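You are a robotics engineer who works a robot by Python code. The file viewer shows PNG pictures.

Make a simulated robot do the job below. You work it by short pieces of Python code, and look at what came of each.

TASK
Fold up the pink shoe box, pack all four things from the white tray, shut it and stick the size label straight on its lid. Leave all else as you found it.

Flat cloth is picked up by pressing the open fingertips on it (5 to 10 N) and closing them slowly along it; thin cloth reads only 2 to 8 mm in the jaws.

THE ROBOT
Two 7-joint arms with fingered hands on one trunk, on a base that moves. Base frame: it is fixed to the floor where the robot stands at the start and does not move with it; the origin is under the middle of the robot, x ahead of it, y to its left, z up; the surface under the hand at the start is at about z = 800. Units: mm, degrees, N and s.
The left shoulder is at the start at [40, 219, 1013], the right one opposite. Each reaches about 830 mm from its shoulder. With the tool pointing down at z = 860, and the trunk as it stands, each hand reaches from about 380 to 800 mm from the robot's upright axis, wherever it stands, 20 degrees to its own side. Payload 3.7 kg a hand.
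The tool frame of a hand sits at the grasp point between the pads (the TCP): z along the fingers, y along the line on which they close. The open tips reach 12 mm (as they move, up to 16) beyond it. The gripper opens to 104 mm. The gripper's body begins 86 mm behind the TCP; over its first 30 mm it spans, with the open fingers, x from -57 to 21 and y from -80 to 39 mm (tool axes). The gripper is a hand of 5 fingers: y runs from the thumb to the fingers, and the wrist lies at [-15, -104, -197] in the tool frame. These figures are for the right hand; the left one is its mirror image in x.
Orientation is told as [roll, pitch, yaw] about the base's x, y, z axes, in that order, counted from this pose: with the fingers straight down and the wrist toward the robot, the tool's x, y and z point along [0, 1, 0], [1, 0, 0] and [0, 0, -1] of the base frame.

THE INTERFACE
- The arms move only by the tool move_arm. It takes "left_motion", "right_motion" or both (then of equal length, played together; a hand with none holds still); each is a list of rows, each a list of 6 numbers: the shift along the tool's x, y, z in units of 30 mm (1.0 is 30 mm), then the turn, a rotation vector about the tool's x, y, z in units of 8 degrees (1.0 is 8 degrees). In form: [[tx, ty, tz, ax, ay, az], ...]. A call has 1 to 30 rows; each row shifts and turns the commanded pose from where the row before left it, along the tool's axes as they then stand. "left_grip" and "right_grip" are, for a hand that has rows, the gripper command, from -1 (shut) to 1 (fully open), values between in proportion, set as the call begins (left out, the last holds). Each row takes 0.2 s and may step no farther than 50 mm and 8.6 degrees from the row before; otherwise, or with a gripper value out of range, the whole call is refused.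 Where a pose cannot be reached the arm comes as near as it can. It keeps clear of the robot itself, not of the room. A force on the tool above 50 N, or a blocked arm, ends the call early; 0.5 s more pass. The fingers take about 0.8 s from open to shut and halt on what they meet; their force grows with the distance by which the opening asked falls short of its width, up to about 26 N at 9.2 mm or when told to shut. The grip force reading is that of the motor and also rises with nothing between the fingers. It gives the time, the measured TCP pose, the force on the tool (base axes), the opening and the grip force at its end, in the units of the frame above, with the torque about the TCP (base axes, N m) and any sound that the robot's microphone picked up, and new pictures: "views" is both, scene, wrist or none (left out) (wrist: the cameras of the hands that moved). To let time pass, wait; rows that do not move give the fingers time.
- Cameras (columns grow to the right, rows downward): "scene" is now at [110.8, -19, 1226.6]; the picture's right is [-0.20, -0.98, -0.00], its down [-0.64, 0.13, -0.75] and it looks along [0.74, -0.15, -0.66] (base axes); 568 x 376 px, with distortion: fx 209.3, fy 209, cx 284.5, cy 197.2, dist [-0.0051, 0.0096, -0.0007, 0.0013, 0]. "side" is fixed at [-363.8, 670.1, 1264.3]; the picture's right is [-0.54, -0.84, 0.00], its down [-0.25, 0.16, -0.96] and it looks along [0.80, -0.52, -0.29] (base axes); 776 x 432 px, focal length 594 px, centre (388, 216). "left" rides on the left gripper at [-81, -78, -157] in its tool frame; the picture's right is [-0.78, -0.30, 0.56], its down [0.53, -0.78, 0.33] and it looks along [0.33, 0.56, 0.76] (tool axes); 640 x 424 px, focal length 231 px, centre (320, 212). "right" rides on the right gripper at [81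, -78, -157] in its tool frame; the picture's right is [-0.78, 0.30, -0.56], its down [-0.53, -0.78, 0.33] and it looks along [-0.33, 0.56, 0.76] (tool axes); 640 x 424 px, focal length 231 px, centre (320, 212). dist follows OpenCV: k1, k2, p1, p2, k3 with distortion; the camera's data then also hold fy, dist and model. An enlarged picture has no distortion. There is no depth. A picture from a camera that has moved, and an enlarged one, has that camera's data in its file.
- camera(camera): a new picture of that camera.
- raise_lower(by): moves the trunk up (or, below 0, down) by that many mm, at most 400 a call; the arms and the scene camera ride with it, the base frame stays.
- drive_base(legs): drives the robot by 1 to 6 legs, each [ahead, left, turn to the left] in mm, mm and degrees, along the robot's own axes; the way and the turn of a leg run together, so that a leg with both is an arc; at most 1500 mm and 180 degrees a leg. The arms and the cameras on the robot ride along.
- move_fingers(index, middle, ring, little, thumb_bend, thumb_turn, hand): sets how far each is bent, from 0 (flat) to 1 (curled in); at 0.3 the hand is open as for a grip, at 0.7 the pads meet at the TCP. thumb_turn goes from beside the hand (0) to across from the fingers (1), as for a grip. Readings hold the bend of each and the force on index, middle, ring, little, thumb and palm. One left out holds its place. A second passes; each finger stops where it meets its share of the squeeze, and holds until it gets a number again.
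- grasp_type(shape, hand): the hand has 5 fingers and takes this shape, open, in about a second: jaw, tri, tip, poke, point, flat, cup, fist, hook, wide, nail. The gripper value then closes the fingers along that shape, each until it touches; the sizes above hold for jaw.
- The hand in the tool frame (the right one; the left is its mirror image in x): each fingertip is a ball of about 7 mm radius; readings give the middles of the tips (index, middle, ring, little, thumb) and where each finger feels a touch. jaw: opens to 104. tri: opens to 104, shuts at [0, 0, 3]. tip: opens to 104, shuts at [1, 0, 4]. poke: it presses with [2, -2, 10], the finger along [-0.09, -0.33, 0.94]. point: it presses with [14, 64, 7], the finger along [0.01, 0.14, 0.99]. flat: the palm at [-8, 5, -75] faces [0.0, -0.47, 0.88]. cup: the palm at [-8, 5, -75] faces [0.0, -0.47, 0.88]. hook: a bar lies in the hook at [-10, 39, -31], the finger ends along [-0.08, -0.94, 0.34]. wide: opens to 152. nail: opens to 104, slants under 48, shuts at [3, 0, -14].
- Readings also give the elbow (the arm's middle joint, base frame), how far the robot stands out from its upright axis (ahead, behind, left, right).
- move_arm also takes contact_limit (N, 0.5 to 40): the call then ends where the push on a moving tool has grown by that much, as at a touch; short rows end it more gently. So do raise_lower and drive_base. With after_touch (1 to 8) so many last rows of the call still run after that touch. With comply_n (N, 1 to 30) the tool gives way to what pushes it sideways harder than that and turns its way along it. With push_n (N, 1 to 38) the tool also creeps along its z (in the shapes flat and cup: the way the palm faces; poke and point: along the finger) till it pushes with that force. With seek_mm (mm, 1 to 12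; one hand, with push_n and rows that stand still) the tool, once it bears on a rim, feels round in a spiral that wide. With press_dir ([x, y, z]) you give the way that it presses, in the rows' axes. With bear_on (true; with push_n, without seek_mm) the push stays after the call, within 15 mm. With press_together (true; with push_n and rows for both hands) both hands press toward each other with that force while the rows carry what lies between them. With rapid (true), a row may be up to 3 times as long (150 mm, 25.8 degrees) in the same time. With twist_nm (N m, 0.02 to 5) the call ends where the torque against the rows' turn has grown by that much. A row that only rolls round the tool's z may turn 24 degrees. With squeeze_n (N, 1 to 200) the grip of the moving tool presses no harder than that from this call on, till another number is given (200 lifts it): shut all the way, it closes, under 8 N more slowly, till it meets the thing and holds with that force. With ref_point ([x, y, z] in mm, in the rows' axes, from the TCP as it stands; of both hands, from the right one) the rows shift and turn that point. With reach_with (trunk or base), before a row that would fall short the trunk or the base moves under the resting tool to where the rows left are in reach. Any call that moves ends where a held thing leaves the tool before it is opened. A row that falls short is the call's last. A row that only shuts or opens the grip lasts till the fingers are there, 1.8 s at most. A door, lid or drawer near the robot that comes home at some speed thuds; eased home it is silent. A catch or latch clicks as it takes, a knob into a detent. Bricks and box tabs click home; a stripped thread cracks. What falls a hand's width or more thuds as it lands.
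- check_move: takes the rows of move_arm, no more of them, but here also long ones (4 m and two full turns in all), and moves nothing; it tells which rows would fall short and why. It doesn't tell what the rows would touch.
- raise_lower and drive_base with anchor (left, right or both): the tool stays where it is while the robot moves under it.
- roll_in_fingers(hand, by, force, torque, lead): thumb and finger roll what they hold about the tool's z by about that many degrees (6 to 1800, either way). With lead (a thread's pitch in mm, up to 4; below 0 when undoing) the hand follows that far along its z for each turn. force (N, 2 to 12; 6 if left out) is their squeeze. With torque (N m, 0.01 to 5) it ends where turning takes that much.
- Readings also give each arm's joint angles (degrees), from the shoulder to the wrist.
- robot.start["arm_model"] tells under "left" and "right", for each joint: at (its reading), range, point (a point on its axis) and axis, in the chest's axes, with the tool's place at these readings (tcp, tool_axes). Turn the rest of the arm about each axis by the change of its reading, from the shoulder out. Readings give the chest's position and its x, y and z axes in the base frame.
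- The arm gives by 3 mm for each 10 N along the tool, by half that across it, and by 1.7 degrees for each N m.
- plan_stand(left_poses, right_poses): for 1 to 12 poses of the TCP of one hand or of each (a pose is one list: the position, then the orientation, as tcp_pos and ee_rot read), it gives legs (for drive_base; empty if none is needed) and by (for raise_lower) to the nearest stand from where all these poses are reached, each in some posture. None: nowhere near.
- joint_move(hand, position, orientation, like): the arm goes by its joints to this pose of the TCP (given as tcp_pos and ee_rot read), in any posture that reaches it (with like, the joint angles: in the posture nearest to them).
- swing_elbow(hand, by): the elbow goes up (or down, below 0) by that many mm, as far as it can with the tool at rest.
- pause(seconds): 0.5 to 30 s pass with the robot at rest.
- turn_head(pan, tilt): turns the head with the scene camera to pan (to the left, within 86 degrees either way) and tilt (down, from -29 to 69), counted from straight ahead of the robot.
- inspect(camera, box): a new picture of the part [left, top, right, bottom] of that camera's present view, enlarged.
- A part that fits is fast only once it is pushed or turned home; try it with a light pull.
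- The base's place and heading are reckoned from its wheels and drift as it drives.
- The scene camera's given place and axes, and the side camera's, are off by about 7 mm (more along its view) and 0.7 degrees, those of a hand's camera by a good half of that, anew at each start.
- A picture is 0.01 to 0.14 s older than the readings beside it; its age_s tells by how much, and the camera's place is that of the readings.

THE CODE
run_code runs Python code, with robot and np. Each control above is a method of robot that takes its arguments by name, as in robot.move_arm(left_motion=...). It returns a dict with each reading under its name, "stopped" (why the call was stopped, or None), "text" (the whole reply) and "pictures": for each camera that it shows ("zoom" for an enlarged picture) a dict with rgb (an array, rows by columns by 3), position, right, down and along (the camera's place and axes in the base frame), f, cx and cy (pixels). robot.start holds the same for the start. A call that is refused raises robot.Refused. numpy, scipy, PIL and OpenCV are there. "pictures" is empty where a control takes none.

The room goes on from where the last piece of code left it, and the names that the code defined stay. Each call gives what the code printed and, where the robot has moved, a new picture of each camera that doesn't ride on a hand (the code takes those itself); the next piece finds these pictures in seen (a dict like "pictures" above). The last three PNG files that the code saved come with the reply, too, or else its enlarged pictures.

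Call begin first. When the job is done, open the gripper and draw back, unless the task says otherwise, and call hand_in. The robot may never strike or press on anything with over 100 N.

Request:
begin()

```text
The code runs in /workdir/runs/start0.
clock: 0.0
left_tcp_pos: [567.9, 158.0, 1089.5]
left_ee_rot: [0.0, 0.0, -0.1]
left_force: [-0.4, -0.3, -0.9]
left_torque: [0.0, -0.01, 0.01]
left_opening: 103.5
left_gripper_force: 0.2
left_shape: jaw
left_bend: [0.3, 0.3, 0.3, 0.3, 0.3, 0.97]
left_finger forces: [0.0, 0.0, 0.1, 0.0, 0.0, 0.1]
left_fingertips: [[-5.1, 57.8, 3.1], [11.2, 58.6, 3.7], [27.9, 59.5, -0.2], [42.2, 56.9, -18.8], [0.3, -58.9, 2.2]]
left_joint angles: [96.9, 20.3, -41.9, 75.9, 50.4, -113.3, 34.8]
left_elbow: [339.7, 315.0, 1063.9]
right_tcp_pos: [422.0, -253.5, 1060.0]
right_ee_rot: [0.0, 0.0, 0.0]
right_force: [1.0, -1.1, -0.4]
right_torque: [0.03, -0.02, 0.01]
right_opening: 103.8
right_gripper_force: 0.1
right_shape: jaw
right_bend: [0.3, 0.3, 0.3, 0.3, 0.3, 0.97]
right_finger forces: [0.1, 0.0, 0.1, 0.1, 0.1, 0.0]
right_fingertips: [[5.9, 58.0, 3.4], [-10.9, 58.0, 3.9], [-28.2, 59.0, 0.4], [-43.3, 57.0, -19.5], [-0.3, -58.9, 0.6]]
right_joint angles: [96.7, 52.5, -44.7, 112.7, -99.9, 115.1, -129.2]
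right_elbow: [240.3, -463.1, 1053.0]
trunk travel left (down, up): [-250.0, 221.0]
robot x, y, heading: [0.0, 2.0, -0.1]
stands out: [645.0, 419.0, 394.0, 542.0]
chest position: [1.2, -0.7, 1012.1]
chest axes: [[1.0, 0.0, -0.0018], [0.0, 1.0, 0.0007], [0.0018, -0.0007, 1.0]]
head pan, tilt: [-11.5, 41.0]
at 0 s; pictures: scene, side
```

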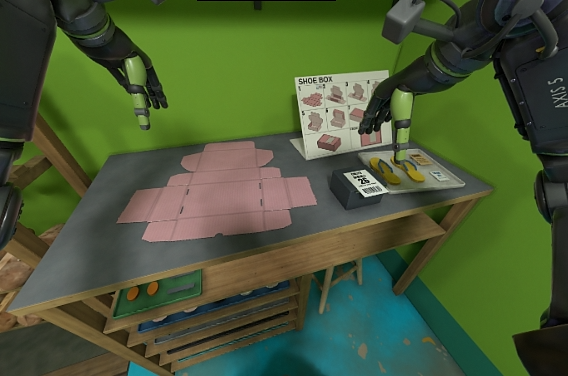

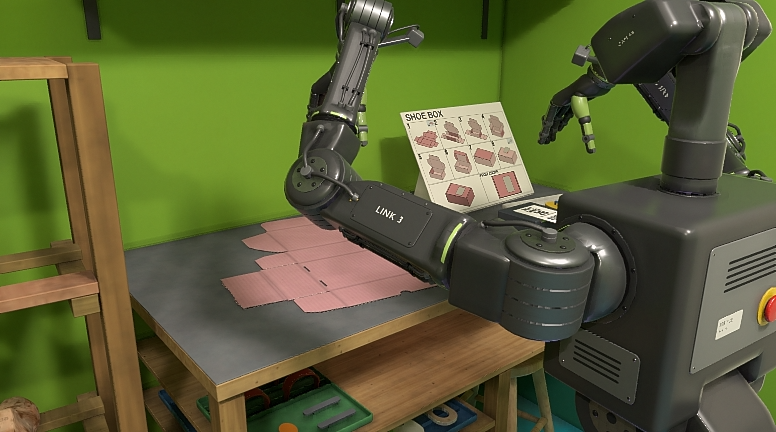

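```python
from PIL import Image
import json
print(robot.start.keys())
print(robot.start['arm_model'])
def save(p,name):
    Image.fromarray(p['rgb']).save(name)
r=robot.inspect(camera='side',box=[395,95,545,215]); save(r['pictures']['zoom'],'a.png'); print(r['text'])
r=robot.inspect(camera='scene',box=[285,60,405,165]); save(r['pictures']['zoom'],'b.png')
r=robot.inspect(camera='scene',box=[105,130,330,255]); save(r['pictures']['zoom'],'c.png')
print(r['pictures']['zoom']['rgb'].shape)
```

```text
dict_keys(['stopped', 'text', 'clock', 'left_tcp_pos', 'left_ee_rot', 'left_force', 'left_torque', 'left_opening', 'left_gripper_force', 'left_shape', 'left_bend', 'left_finger forces', 'left_fingertips', 'left_joint angles', 'left_elbow', 'right_tcp_pos', 'right_ee_rot', 'right_force', 'right_torque', 'right_opening', 'right_gripper_force', 'right_shape', 'right_bend', 'right_finger forces', 'right_fingertips', 'right_joint angles', 'right_elbow', 'trunk travel left (down, up)', 'robot x, y, heading', 'stands out', 'chest position', 'chest axes', 'head pan, tilt', 'pictures', 'arm_model'])
{'left': {'at': [96.86, 20.31, -41.93, 75.94, 50.39, -113.35, 34.77], 'range': [[-66.0, 170.0], [-23.0, 147.0], [-147.0, 147.0], [2.0, 144.0], [-164.0, 164.0], [-115.0, 115.0], [-172.0, 172.0]], 'point': [[38.2, 151.4, 0.5], [38.2, 219.9, 0.5], [126.8, 252.9, 11.3], [336.3, 317.5, 51.8], [387.6, 278.2, 122.6], [459.6, 174.1, 276.2], [492.8, 174.1, 232.4]], 'axis': [[0.0, -1.0, 0.0007], [-0.1212, 0.0007, 0.9926], [-0.9309, -0.3471, -0.1134], [0.3373, -0.6982, -0.6314], [-0.3619, 0.523, -0.7717], [-0.4545, -0.8217, -0.3438], [-0.6038, 0.0005, 0.7971]], 'slides': [False, False, False, False, False, False, False], 'tcp': [564.6, 159.0, 79.3], 'tool_axes': [[-0.0002, 1.0, -0.0008], [1.0, 0.0002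, 0.0025], [0.0025, -0.0008, -1.0]]}, 'right': {'at': [96.67, 52.48, -44.68, 112.7, -99.93, 115.13, -129.24], 'range': [[-66.0, 170.0], [-23.0, 147.0], [-147.0, 147.0], [2.0, 144.0], [-164.0, 164.0], [-115.0, 115.0], [-172.0, 172.0]], 'point': [[38.2, -149.9, 0.8], [38.2, -218.4, 0.8], [95.7, -293.9, 7.7], [239.4, -461.4, 39.2], [273.0, -407.0, 110.6], [312.8, -267.3, 246.7], [346.0, -267.3, 202.9]], 'axis': [[0.0, -1.0, 0.0007], [0.1179, -0.0007, -0.993], [0.6048, -0.793, 0.0724], [-0.6429, -0.4326, 0.6321], [0.2001, 0.7017, 0.6838], [-0.6174, 0.6323, -0.4681], [0.6038, -0.0005, -0.7971]], 'slides': [False, False, False, False, False, False, False], 'tcp': [417.7, -252.4, 49.7], 'tool_axes': [[0.0, 1.0, -0.0006], [1.0, 0.0, 0.0025], [0.0025, -0.0006, -1.0]]}}
3.60 times; it has an f, cx and cy of its own
(377, 568, 3)
at 0 s; pictures: a.png, b.png, c.png
```

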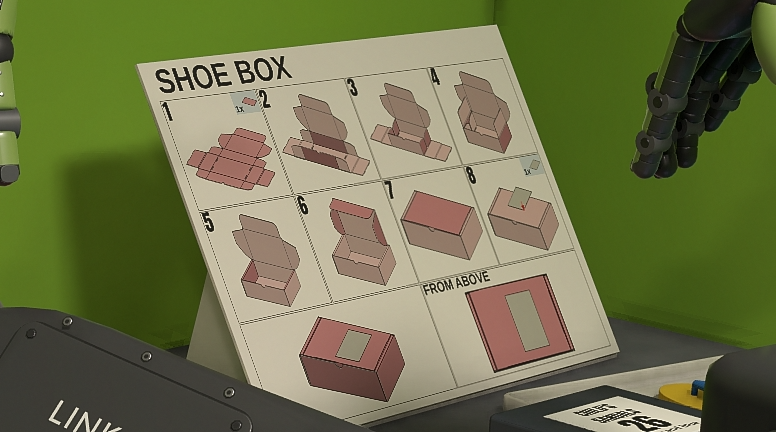

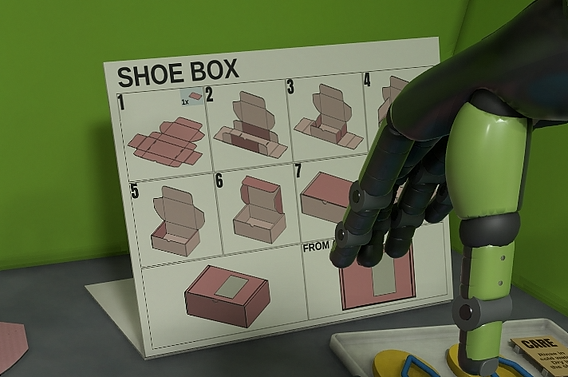

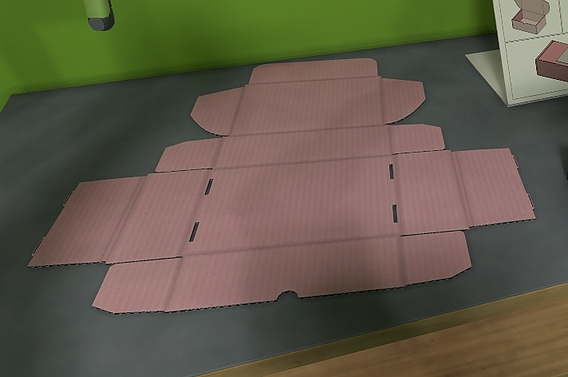

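```python
def zoom(cam,box,name=None):
    r=robot.inspect(camera=cam,box=[int(round(b)) for b in box]); p=r['pictures']['zoom']
    if name: save(p,name)
    return p
from PIL import Image
def up(p,name,k=2):
    im=Image.fromarray(p['rgb']); im.resize((int(im.width*k),int(im.height*k)),Image.LANCZOS).save(name)
up(zoom('side',[405,108,475,155]),'a.png',1.6)
up(zoom('side',[450,105,520,152]),'b.png',1.6)
up(zoom('side',[415,138,530,185]),'c.png',1.6)
```

```text
at 0 s; pictures: a.png, b.png, c.png
```

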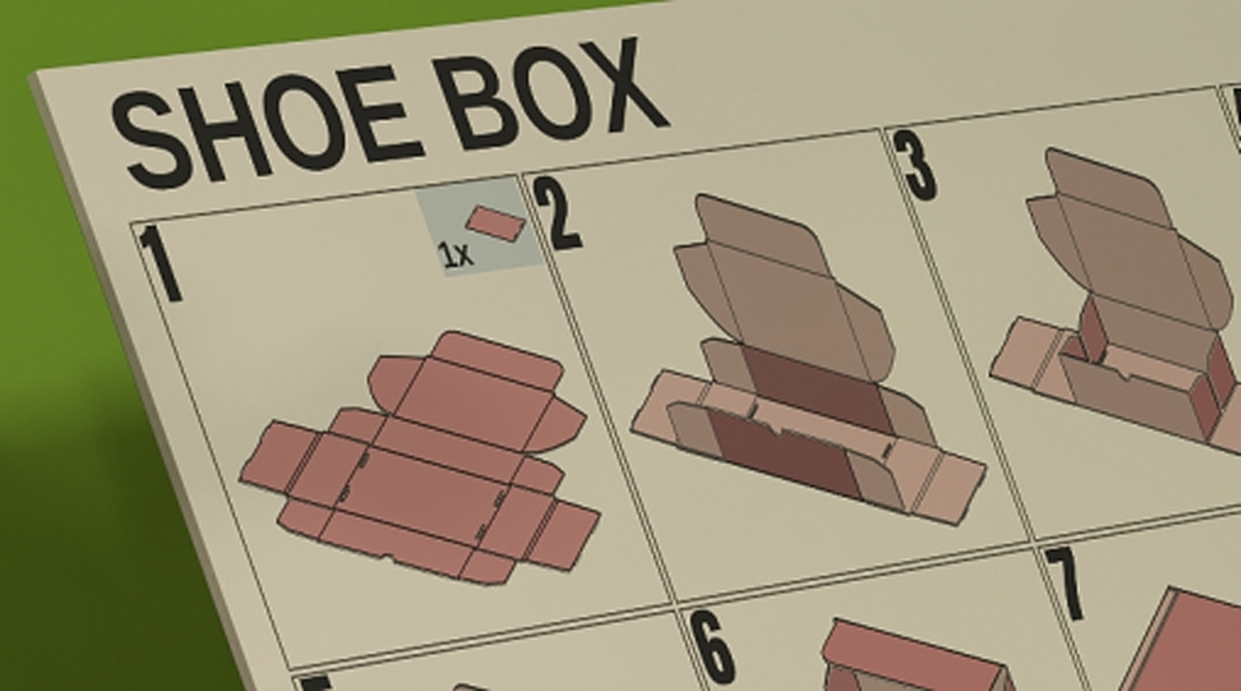

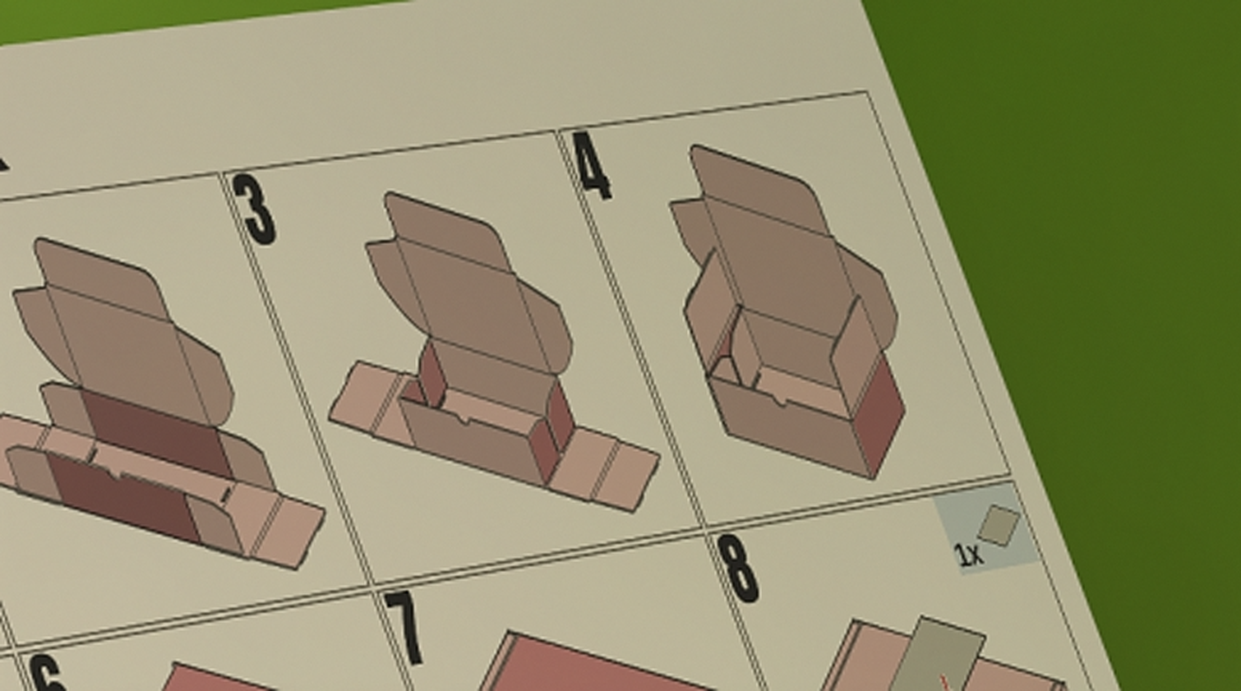

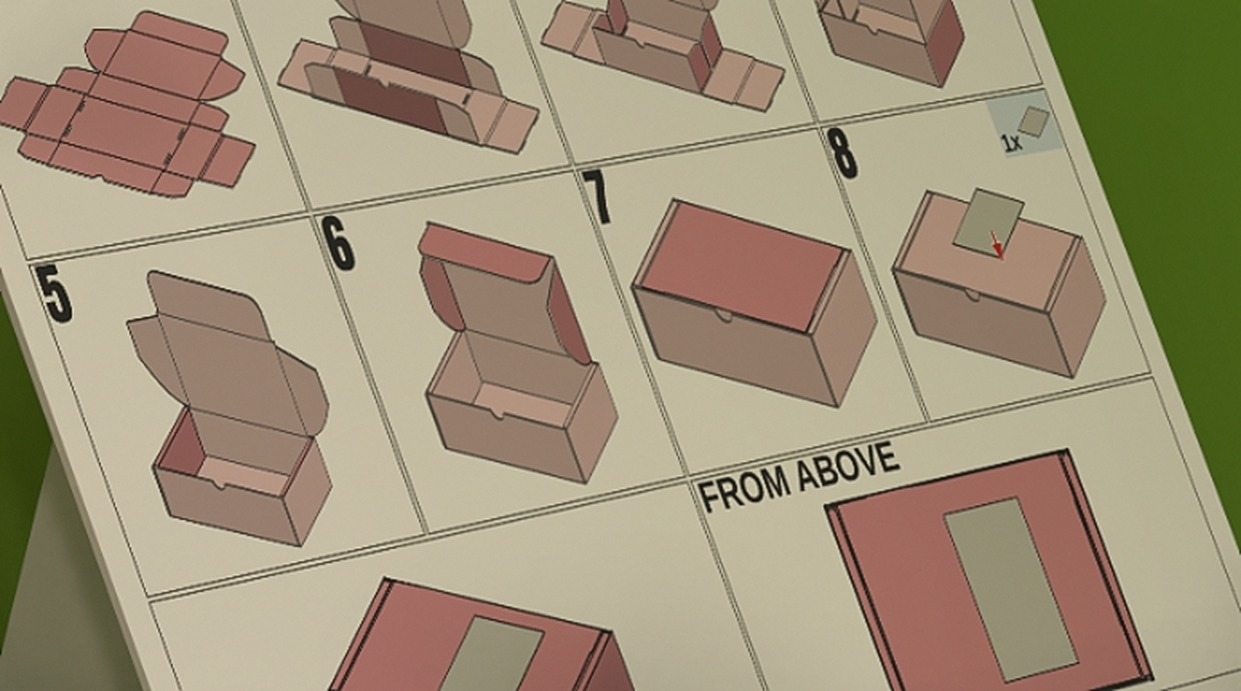

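```python
up(zoom('scene',[320,135,480,225]),'a.png',2)
for c,n in (('left','b.png'),('right','c.png')):
    r=robot.camera(camera=c); p=r['pictures'][c]; up(p,n,1.5); print({k:v for k,v in p.items() if k!='rgb'})
```

```text
{'position': array([ 490.6,   76. , 1247.2]), 'right': array([-0.295 , -0.7763, -0.5571]), 'down': array([-0.7778,  0.5338, -0.3318]), 'along': array([ 0.555 ,  0.3354, -0.7612]), 'f': 230.6, 'cx': 320.0, 'cy': 212.0, 'age_s': 0.052}
{'position': array([ 345.3, -173.9, 1217.2]), 'right': array([ 0.2959, -0.7769,  0.5557]), 'down': array([-0.7769, -0.5342, -0.3331]), 'along': array([ 0.5556, -0.3332, -0.7617]), 'f': 230.6, 'cx': 320.0, 'cy': 212.0, 'age_s': 0.047}
at 0 s; pictures: a.png, b.png, c.png
```

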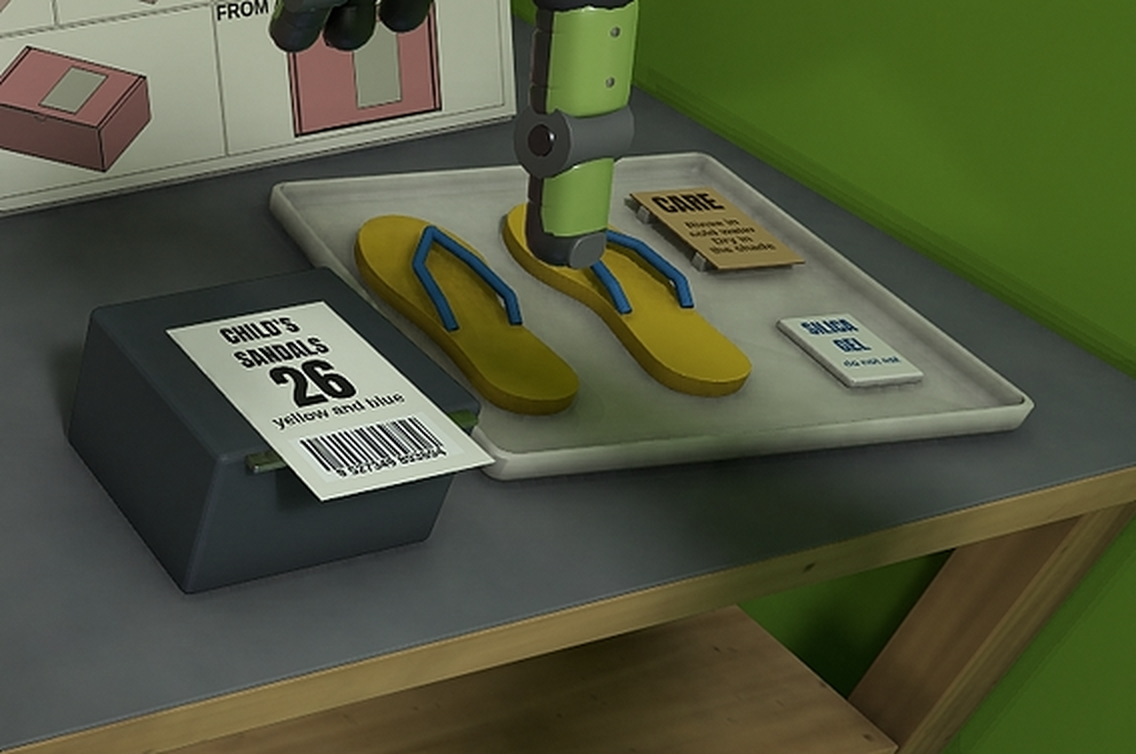

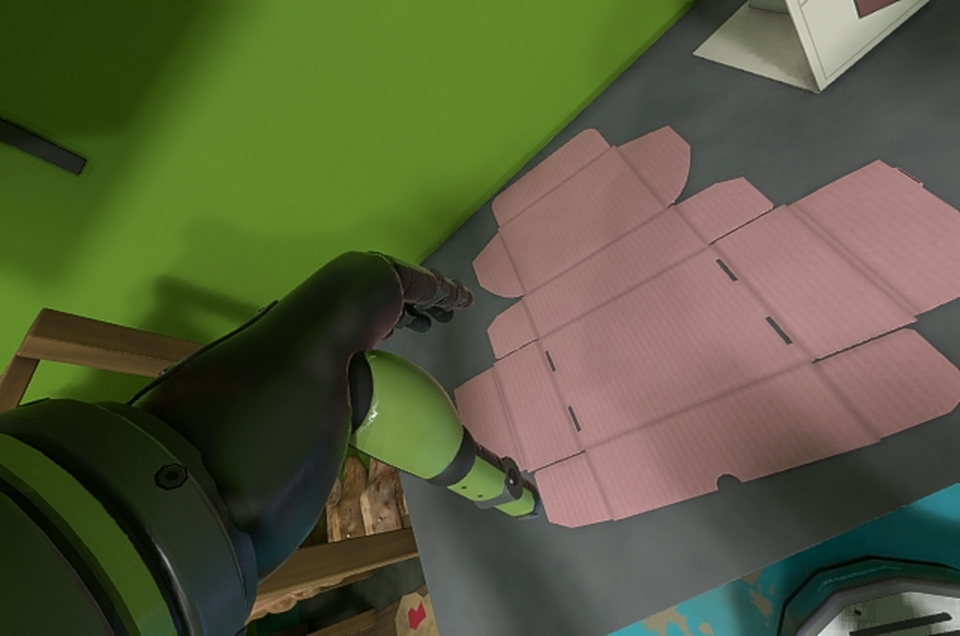

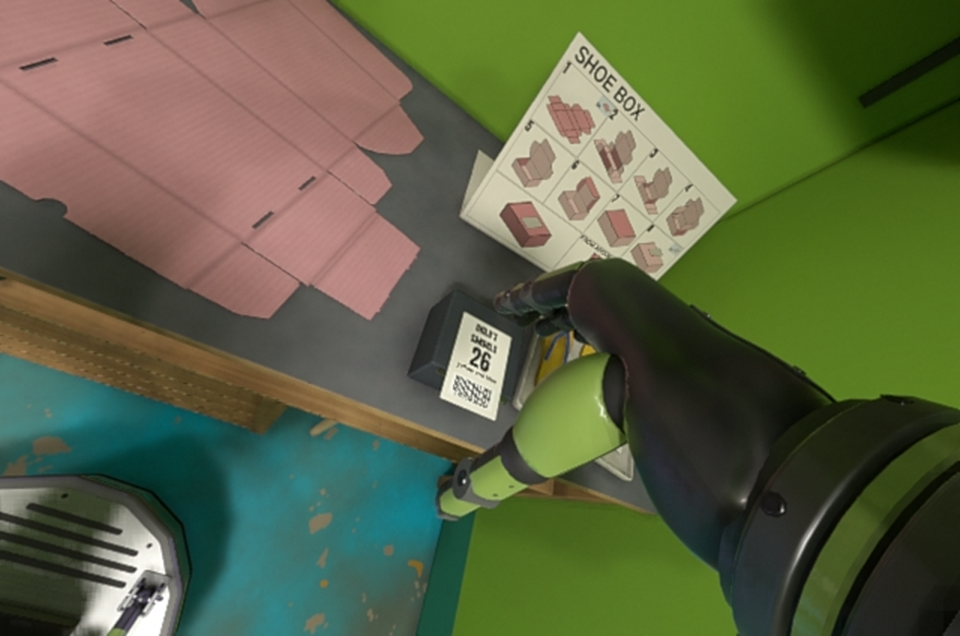

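```python
import cv2
from scipy.spatial.transform import Rotation as Rot
np.set_printoptions(precision=1,suppress=True,linewidth=160)
def cam(c):
    return robot.camera(camera=c)['pictures'][c]
def proj(p,P):
    P=np.asarray(P,float); d=P-np.array(p['position'])
    x=d@np.array(p['right']); y=d@np.array(p['down']); z=d@np.array(p['along'])
    z=np.where(z<1,1e-3,z)
    x=x/z;y=y/z
    if p.get('dist') is not None:
        k1,k2,p1,p2,k3=p['dist']; r2=x*x+y*y; s=1+k1*r2+k2*r2*r2+k3*r2**3
        x,y=x*s+2*p1*x*y+p2*(r2+2*x*x), y*s+p1*(r2+2*y*y)+2*p2*x*y
    return np.stack([p['f']*x+p['cx'],p.get('fy',p['f'])*y+p['cy']],-1)
def ray(p,uv):
    x=(uv[0]-p['cx'])/p['f']; y=(uv[1]-p['cy'])/p.get('fy',p['f'])
    if p.get('dist') is not None:
        x,y=cv2.undistortPoints(np.array([[[x,y]]],float),np.eye(3),np.array(p['dist'],float))[0,0]
    d=x*np.array(p['right'])+y*np.array(p['down'])+np.array(p['along'])
    return np.array(p['position'],float),d/np.linalg.norm(d)
def onz(p,uv,z):
    o,d=ray(p,uv); return o+d*(z-o[2])/d[2]
def tri(*obs):
    A=np.zeros((3,3));b=np.zeros(3); rs=[]
    for p,uv in obs:
        o,d=ray(p,uv); M=np.eye(3)-np.outer(d,d); A+=M;b+=M@o; rs.append((M,o))
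    X=np.linalg.solve(A,b); return X,[round(float(np.linalg.norm(M@(X-o))),1) for M,o in rs]
def ortho(p,z,x0,x1,y0,y1,s=2,name=None,grid=50):
    # up = +x, left = +y
    xs=x1-(np.arange(int((x1-x0)*s))+.5)/s; ys=y1-(np.arange(int((y1-y0)*s))+.5)/s
    X,Y=np.meshgrid(xs,ys,indexing='ij'); P=np.stack([X,Y,np.full_like(X,z)],-1)
    uv=proj(p,P).astype(np.float32)
    im=cv2.remap(p['rgb'],uv[...,0]-.5,uv[...,1]-.5,cv2.INTER_CUBIC)
    im=np.ascontiguousarray(im)
    if grid:
        ov=im.copy()
        for x in range(int(np.ceil(x0/grid))*grid,int(x1),grid):
            r=int((x1-x)*s); cv2.line(ov,(0,r),(im.shape[1],r),(0,255,255),1); cv2.putText(im,str(x),(2,r-2),0,.45,(255,255,0),1);cv2.putText(ov,str(x),(2,r-2),0,.45,(255,255,0),1)
        for y in range(int(np.ceil(y0/grid))*grid,int(y1),grid):
            c=int((y1-y)*s); cv2.line(ov,(c,0),(c,im.shape[0]),(0,255,255),1); cv2.putText(im,str(y),(c+2,12),0,.45,(255,255,0),1);cv2.putText(ov,str(y),(c+2,12),0,.45,(255,255,0),1)
        im=cv2.addWeighted(im,.7,ov,.3,0)
    if name: Image.fromarray(im).save(name)
    return im
S0=cam('scene');L0=cam('left');R0=cam('right');D0=cam('side')
print({k:v for k,v in S0.items() if k!='rgb'})
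Z0=zoom('scene',[105,130,330,255])
ortho(Z0,802,330,930,-250,450,1.6,'a.png');ortho(L0,802,330,930,-250,450,1.6,'b.png');ortho(R0,802,330,930,-250,450,1.6,'c.png');
```

```text
{'position': array([ 110.8,  -19. , 1226.6]), 'right': array([-0.2, -1. , -0. ]), 'down': array([-0.6,  0.1, -0.8]), 'along': array([ 0.7, -0.2, -0.7]), 'f': 209.3, 'cx': 284.5, 'cy': 197.2, 'fy': 209.0, 'dist': array([-0.,  0., -0.,  0.,  0.]), 'model': 'radial', 'age_s': 0.048}
at 0 s; pictures: a.png, b.png, c.png
```

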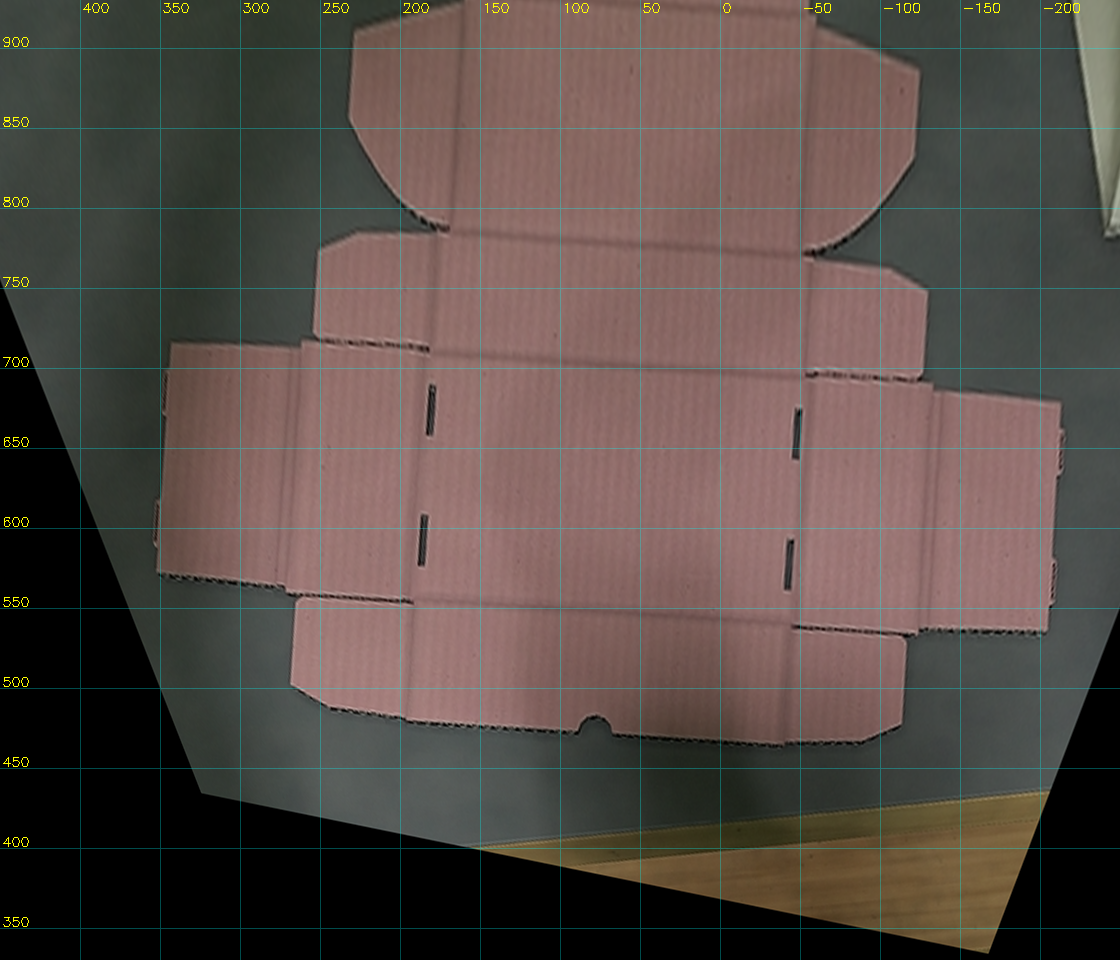

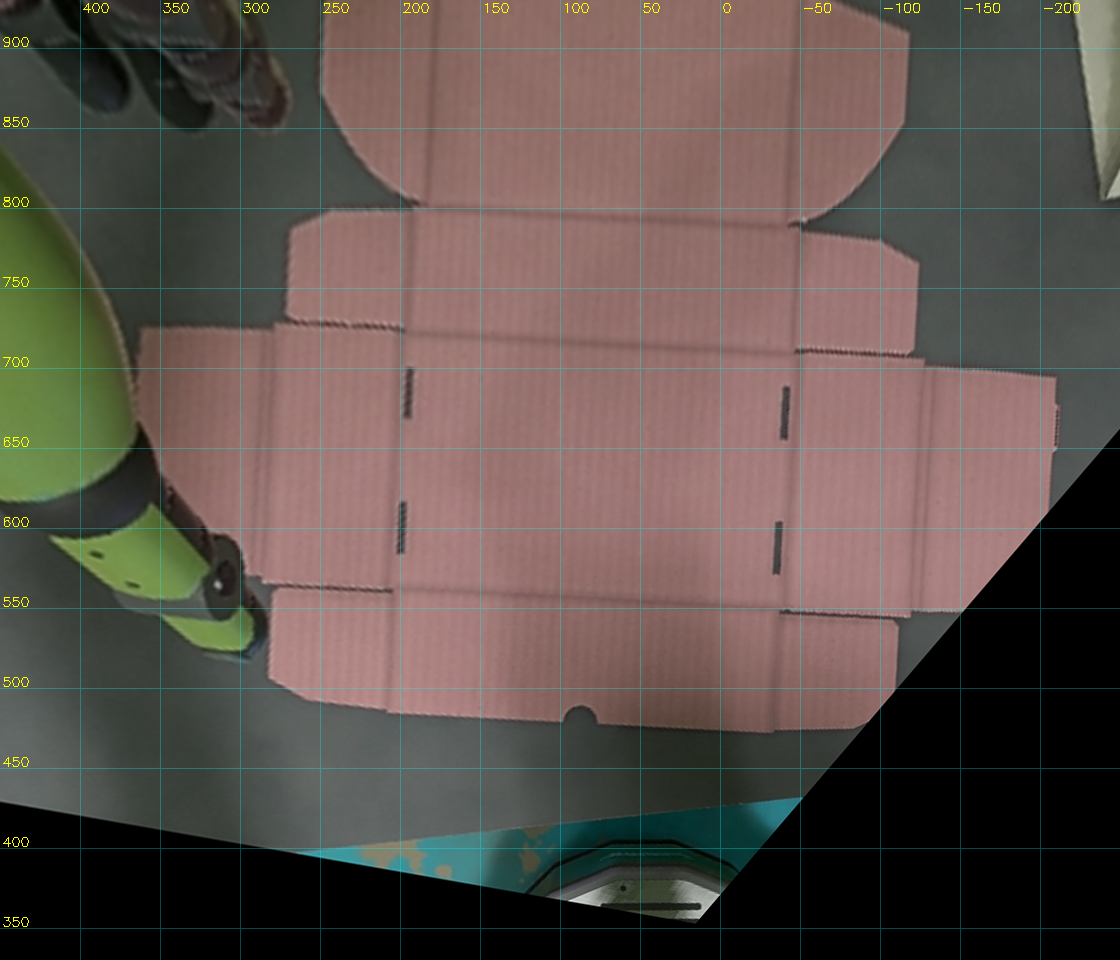

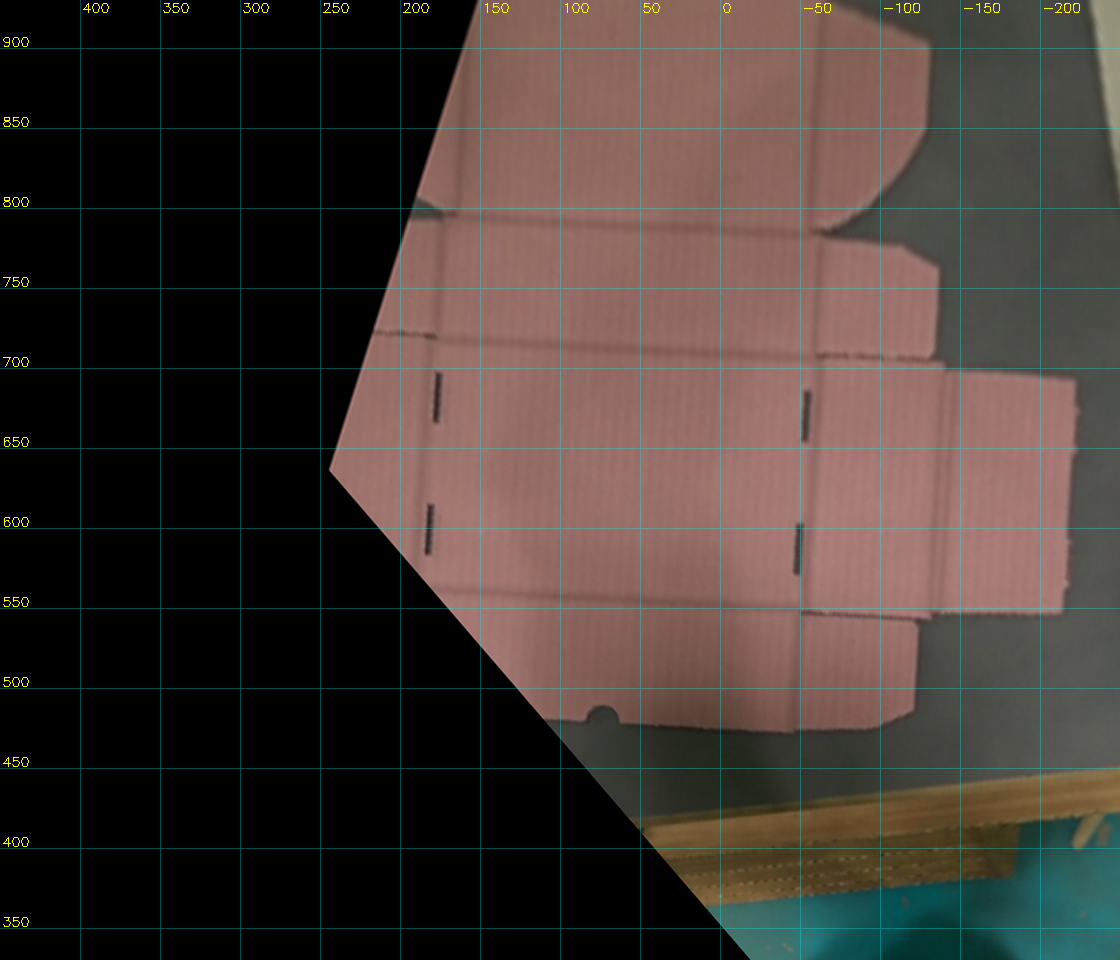

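```python
RB=np.array([[0,1,0],[1,0,0],[0,0,-1.]]).T
def RPY(r=0,p=0,y=0): return Rot.from_euler('xyz',[r,p,y],degrees=True).as_matrix()@RB
def toRPY(R): return Rot.from_matrix(R@RB.T).as_euler('xyz',degrees=True)
def Rax(ax,deg):
    ax={'x':[1,0,0],'y':[0,1,0],'z':[0,0,1]}.get(ax,ax) if isinstance(ax,str) else ax
    ax=np.array(ax,float); return Rot.from_rotvec(ax/np.linalg.norm(ax)*np.radians(deg)).as_matrix()
ST=dict(robot.start)
def upd(r):
    for k,v in r.items():
        if k not in('pictures',): ST[k]=v
    return r
def pose(h): return np.array(ST[h+'_tcp_pos'],float),RPY(*ST[h+'_ee_rot'])
def mkrows(p0,R0,wps,step=25,astep=7):
    rows=[];p,R=p0.copy(),R0.copy()
    for w in wps:
        p1,R1=np.array(w[0],float),w[1]
        rv=Rot.from_matrix(R.T@R1).as_rotvec()
        n=w[2] if len(w)>2 else max(1,int(np.ceil(np.linalg.norm(p1-p)/step-1e-6)),int(np.ceil(np.degrees(np.linalg.norm(rv))/astep-1e-6)))
        dp=(p1-p)/n; dR=Rot.from_rotvec(rv/n).as_matrix()
        for i in range(n):
            rows.append(list(map(float,np.r_[R.T@dp/30,np.degrees(rv/n)/8]))); R=R@dR; p=p+dp
    return rows
r=upd(robot.move_arm(right_motion=[[0,0,0.5,0,0,0]]))
print(r['text'])
p,R=pose('right')
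r=upd(robot.move_arm(right_motion=mkrows(p,R,[([480,-180,1000],RPY())])))
print(r['text'])
print(type(r['right_fingertips']),r.keys())
```

```text
clock: 1.4
left_tcp_pos: [567.7, 158.0, 1089.4]
left_ee_rot: [0.1, 0.0, -0.1]
left_force: [-0.6, 0.4, 0.2]
left_torque: [0.03, 0.0, 0.02]
left_opening: 103.5
left_gripper_force: 0.0
left_shape: jaw
left_bend: [0.3, 0.3, 0.3, 0.3, 0.3, 0.97]
left_finger forces: [0.0, 0.0, 0.0, 0.0, 0.0, 0.0]
left_fingertips: [[-5.1, 57.8, 3.1], [11.2, 58.6, 3.7], [27.9, 59.5, -0.2], [42.2, 56.9, -18.8], [0.3, -58.9, 2.2]]
left_joint angles: [97.4, 20.1, -41.9, 75.3, 50.4, -113.5, 34.5]
left_elbow: [338.7, 315.7, 1062.0]
right_tcp_pos: [420.3, -253.7, 1045.7]
right_ee_rot: [0.1, 0.0, 0.0]
right_force: [0.3, 0.6, -0.5]
right_torque: [0.01, -0.02, 0.0]
right_opening: 103.8
right_gripper_force: 0.0
right_shape: jaw
right_bend: [0.3, 0.3, 0.3, 0.3, 0.3, 0.97]
right_finger forces: [0.0, 0.0, 0.0, 0.0, 0.1, 0.0]
right_fingertips: [[5.9, 58.0, 3.4], [-10.9, 58.0, 3.9], [-28.2, 59.0, 0.4], [-43.3, 57.0, -19.5], [-0.3, -58.9, 0.6]]
right_joint angles: [97.5, 54.9, -48.2, 114.6, -98.6, 111.9, -128.0]
right_elbow: [232.7, -471.1, 1046.6]
right joints allow a turn about the tool's z of: [120.0, -40.0]
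trunk travel left (down, up): [-250.0, 221.0]
robot x, y, heading: [0.0, 2.0, -0.1]
stands out: [644.0, 420.0, 393.0, 549.0]
chest position: [2.2, -0.5, 1010.2]
chest axes: [[1.0, 0.0, -0.0018], [0.0, 1.0, 0.0007], [0.0018, -0.0007, 1.0]]
head pan, tilt: [-11.5, 41.0]
clock: 2.9
left_tcp_pos: [567.8, 158.5, 1089.4]
left_ee_rot: [0.1, 0.0, -0.1]
left_force: [-1.2, 0.7, -0.1]
left_torque: [0.01, -0.04, 0.03]
left_opening: 103.5
left_gripper_force: 0.0
left_shape: jaw
left_bend: [0.3, 0.3, 0.3, 0.3, 0.3, 0.97]
left_finger forces: [0.1, 0.0, 0.1, 0.1, 0.1, 0.0]
left_fingertips: [[-5.1, 57.8, 3.1], [11.2, 58.6, 3.7], [27.9, 59.5, -0.2], [42.2, 56.9, -18.8], [0.3, -58.9, 2.2]]
left_joint angles: [96.7, 20.4, -41.9, 76.2, 50.4, -113.5, 34.9]
left_elbow: [338.2, 318.6, 1066.5]
right_tcp_pos: [480.5, -178.1, 999.6]
right_ee_rot: [0.0, 0.1, 0.0]
right_force: [0.4, -0.3, 0.6]
right_torque: [0.03, 0.01, -0.02]
right_opening: 103.6
right_gripper_force: 0.1
right_shape: jaw
right_bend: [0.3, 0.3, 0.3, 0.3, 0.3, 0.97]
right_finger forces: [0.0, 0.0, 0.2, 0.1, 0.0, 0.0]
right_fingertips: [[5.9, 58.0, 3.4], [-10.9, 58.0, 3.9], [-28.2, 59.0, 0.4], [-43.3, 57.0, -19.5], [-0.3, -58.9, 0.6]]
right_joint angles: [100.9, 45.7, -66.8, 110.3, -105.5, 99.7, -120.4]
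right_elbow: [269.7, -432.5, 1066.6]
right joints allow a turn about the tool's z of: [130.0, -40.0]
trunk travel left (down, up): [-250.0, 221.0]
robot x, y, heading: [0.0, 2.0, -0.1]
stands out: [644.0, 418.0, 395.0, 507.0]
chest position: [2.1, -0.3, 1012.5]
chest axes: [[1.0, 0.0, -0.0022], [0.0, 1.0, 0.0002], [0.0022, -0.0002, 1.0]]
head pan, tilt: [-11.5, 41.0]
<class 'list'> dict_keys(['stopped', 'text', 'clock', 'left_tcp_pos', 'left_ee_rot', 'left_force', 'left_torque', 'left_opening', 'left_gripper_force', 'left_shape', 'left_bend', 'left_finger forces', 'left_fingertips', 'left_joint angles', 'left_elbow', 'right_tcp_pos', 'right_ee_rot', 'right_force', 'right_torque', 'right_opening', 'right_gripper_force', 'right_shape', 'right_bend', 'right_finger forces', 'right_fingertips', 'right_joint angles', 'right_elbow', "right joints allow a turn about the tool's z of", 'trunk travel left (down, up)', 'robot x, y, heading', 'stands out', 'chest position', 'chest axes', 'head pan, tilt', 'pictures'])
at 3 s; pictures: scene, side
```

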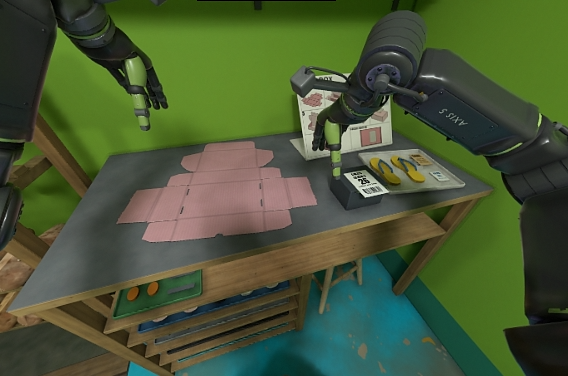

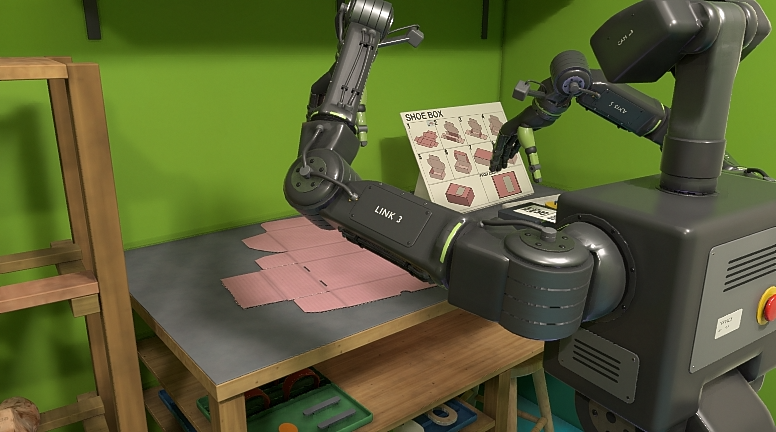

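```python
def st(h=None):
    for k in ([h] if h else ['left','right']):
        print(k[0].upper(),np.array(ST[k+'_tcp_pos']),np.array(ST[k+'_ee_rot']),'F',np.array(ST[k+'_force']),'op',ST.get(k+'_opening'),'ff',np.array(ST[k+'_finger forces']),'J',np.round(ST[k+'_joint angles']).astype(int))
def extra(r):
    ex=[l for l in r['text'].split('\n') if not any(l.startswith(s) for s in ('clock','left_','right_','trunk travel','robot x','stands out','chest ','head pan','left joints allow','right joints allow'))]
    if ex: print('  >>',' | '.join(ex))
def go(h,wps,grip=None,step=25,astep=7,quiet=False,start=None,**kw):
    if isinstance(wps,tuple): wps=[wps]
    p,R=start if start is not None else pose(h)
    rows=mkrows(p,R,wps,step,astep)
    for i in range(0,len(rows),30):
        a={h+'_motion':rows[i:i+30]}
        if grip is not None: a[h+'_grip']=grip
        r=upd(robot.move_arm(**a,**kw)); extra(r)
        if r['stopped']: break
    e=np.array(wps[-1][0])-pose(h)[0]; ea=np.degrees(Rot.from_matrix(pose(h)[1].T@wps[-1][1]).magnitude())
    if not quiet or np.linalg.norm(e)>4 or ea>2: st(h); print('   err',e,round(ea,1))
    return r
def chk(h,wps):
    if isinstance(wps,tuple): wps=[wps]
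    p,R=pose(h); rows=mkrows(p,R,wps,100,25)
    r=robot.check_move(**{h+'_motion':rows}); print(r['text']); return r
CAL={'left':[],'right':[]}
def grab(h):
    p=cam(h); p=dict(p); p['tcp']=pose(h); CAL[h].append(p); return p
grab('left');grab('right')
for P,rpy in [([560,-100,1000],(0,0,0)),([560,-60,960],(0,0,30)),([600,-20,980],(0,-15,55)),([520,-120,930],(0,-20,20)),([500,-220,1020],(0,-15,30))]:
    go('right',(P,RPY(*rpy)),quiet=True); grab('right')
def sheet(ims,name,cols=3,k=1):
    ims=[i['rgb'] if isinstance(i,dict) else i for i in ims]
    H=max(i.shape[0] for i in ims);W=max(i.shape[1] for i in ims); rows=(len(ims)+cols-1)//cols
    o=np.zeros((H*rows,W*cols,3),np.uint8)
    for n,i in enumerate(ims): o[n//cols*H:n//cols*H+i.shape[0],n%cols*W:n%cols*W+i.shape[1]]=i
    if k!=1: o=cv2.resize(o,None,fx=k,fy=k,interpolation=cv2.INTER_CUBIC)
    Image.fromarray(o).save(name)
sheet(CAL['right'],'a.png')
```

```text
>> right hand out of reach, approached as far as the arm can: row 4 (row 4: joint 7 at its end (1 is at the shoulder); short by 8.0 mm and 4.0 degrees)
R [586.  -32.3 974.2] [  0.6 -10.   46.7] F [ 0.3  0.4 -0.3] op 103.6 ff [0.  0.  0.  0.  0.1 0.1] J [  98   29  -77   82  -90   61 -172]
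   err [14.  12.3  5.8] 9.6
at 10 s; pictures: scene, side, a.png
```

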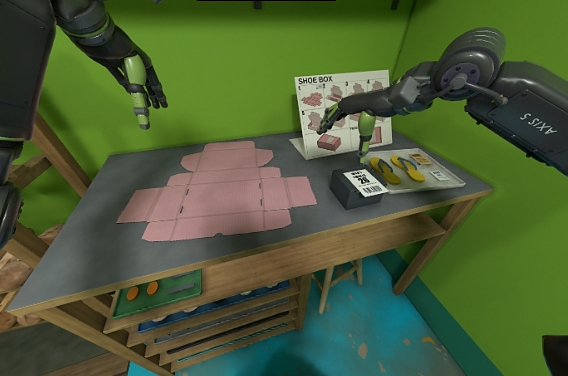

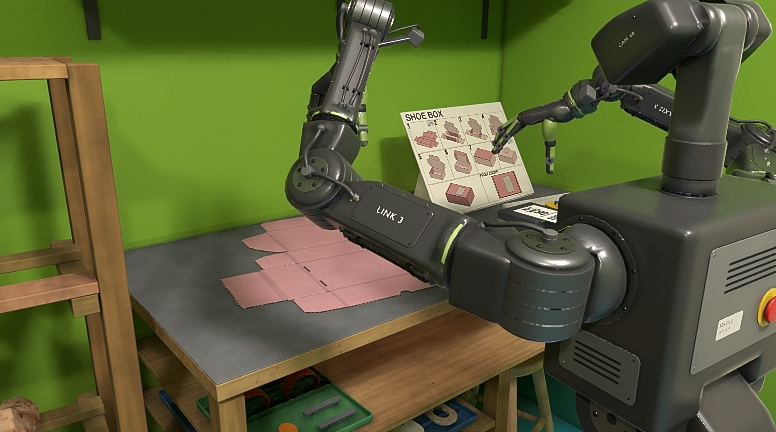

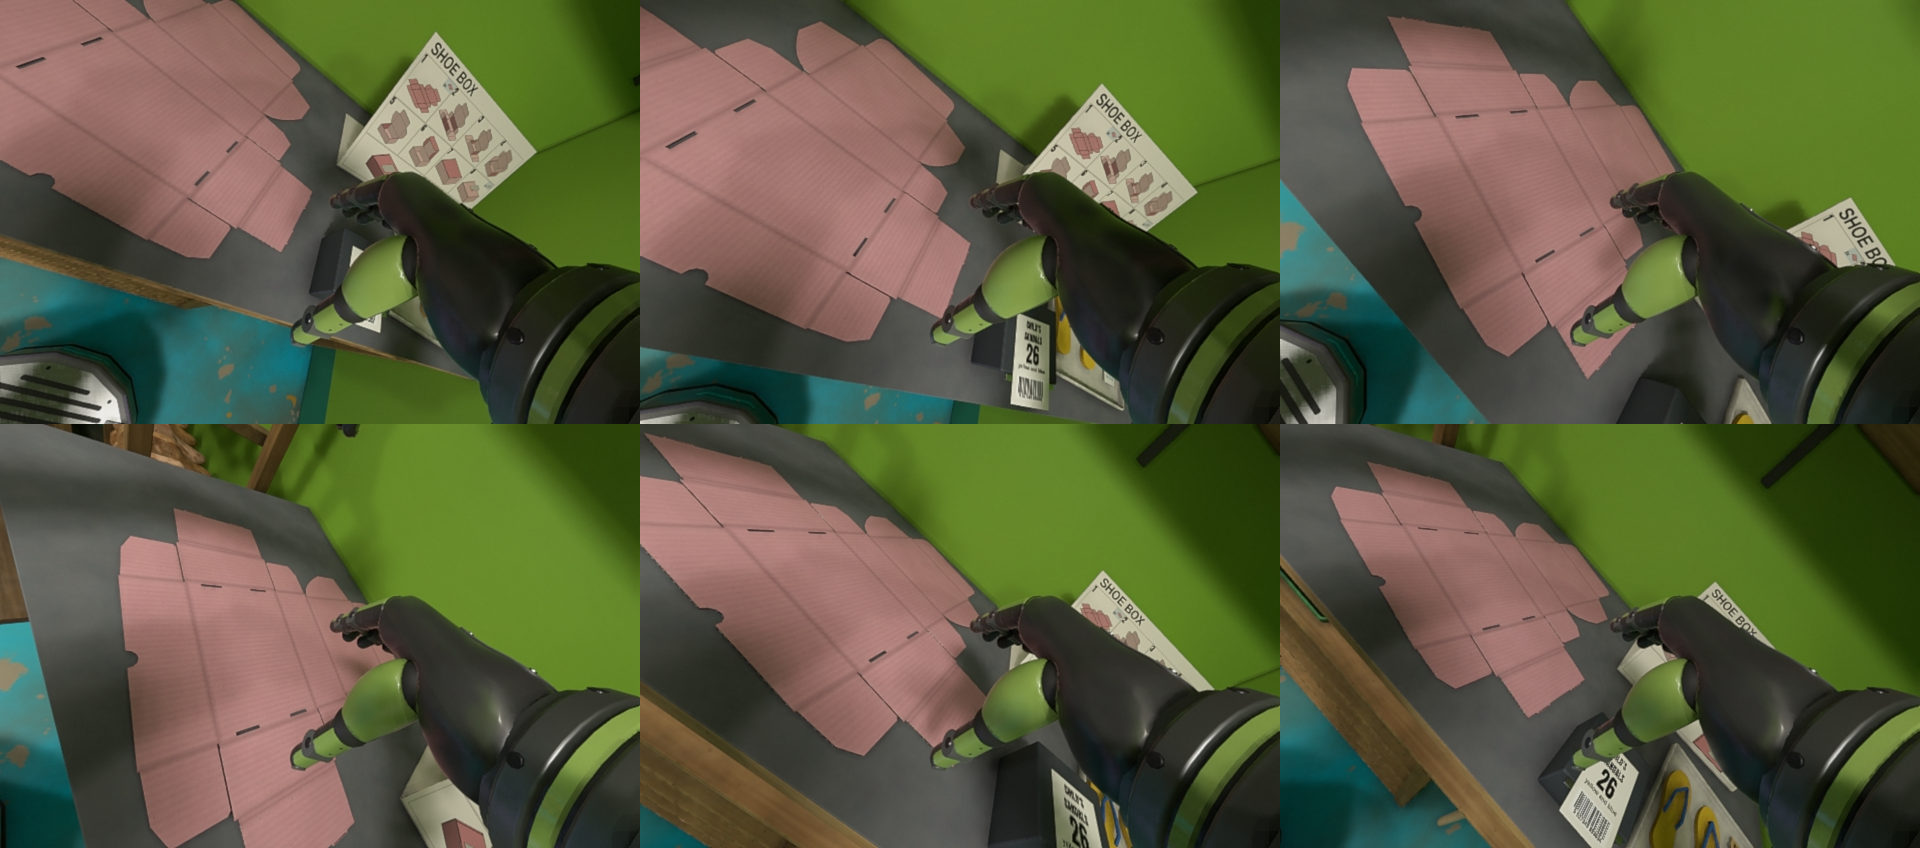

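```python
go('right',([480,-250,1020],RPY(0,-10,10)),quiet=True)
for P,rpy in [([560,260,1020],(0,0,0)),([560,220,960],(0,0,-30)),([600,170,980],(0,-15,-55)),([520,280,930],(0,-20,-20)),([620,120,1000],(0,-10,-75)),([500,330,1020],(0,-15,-30))]:
    go('left',(P,RPY(*rpy)),quiet=True); grab('left')
sheet(CAL['left'][1:],'a.png'); st()
```

```text
L [ 500.1  328.9 1019.3] [ -0.1 -15.1 -29.7] F [ 0.3 -0.5 -0.8] op 103.7 ff [0.  0.1 0.1 0.  0.  0. ] J [ 71  66 -30 100  89 -81   0]
R [ 478.2 -250.4 1018.6] [-0.4 -9.8  9.9] F [ 0.1  0.  -0.4] op 103.6 ff [0.1 0.1 0.  0.  0.  0.1] J [ 112   64  -79  115 -100   79 -138]
at 23 s; pictures: scene, side, a.png
```

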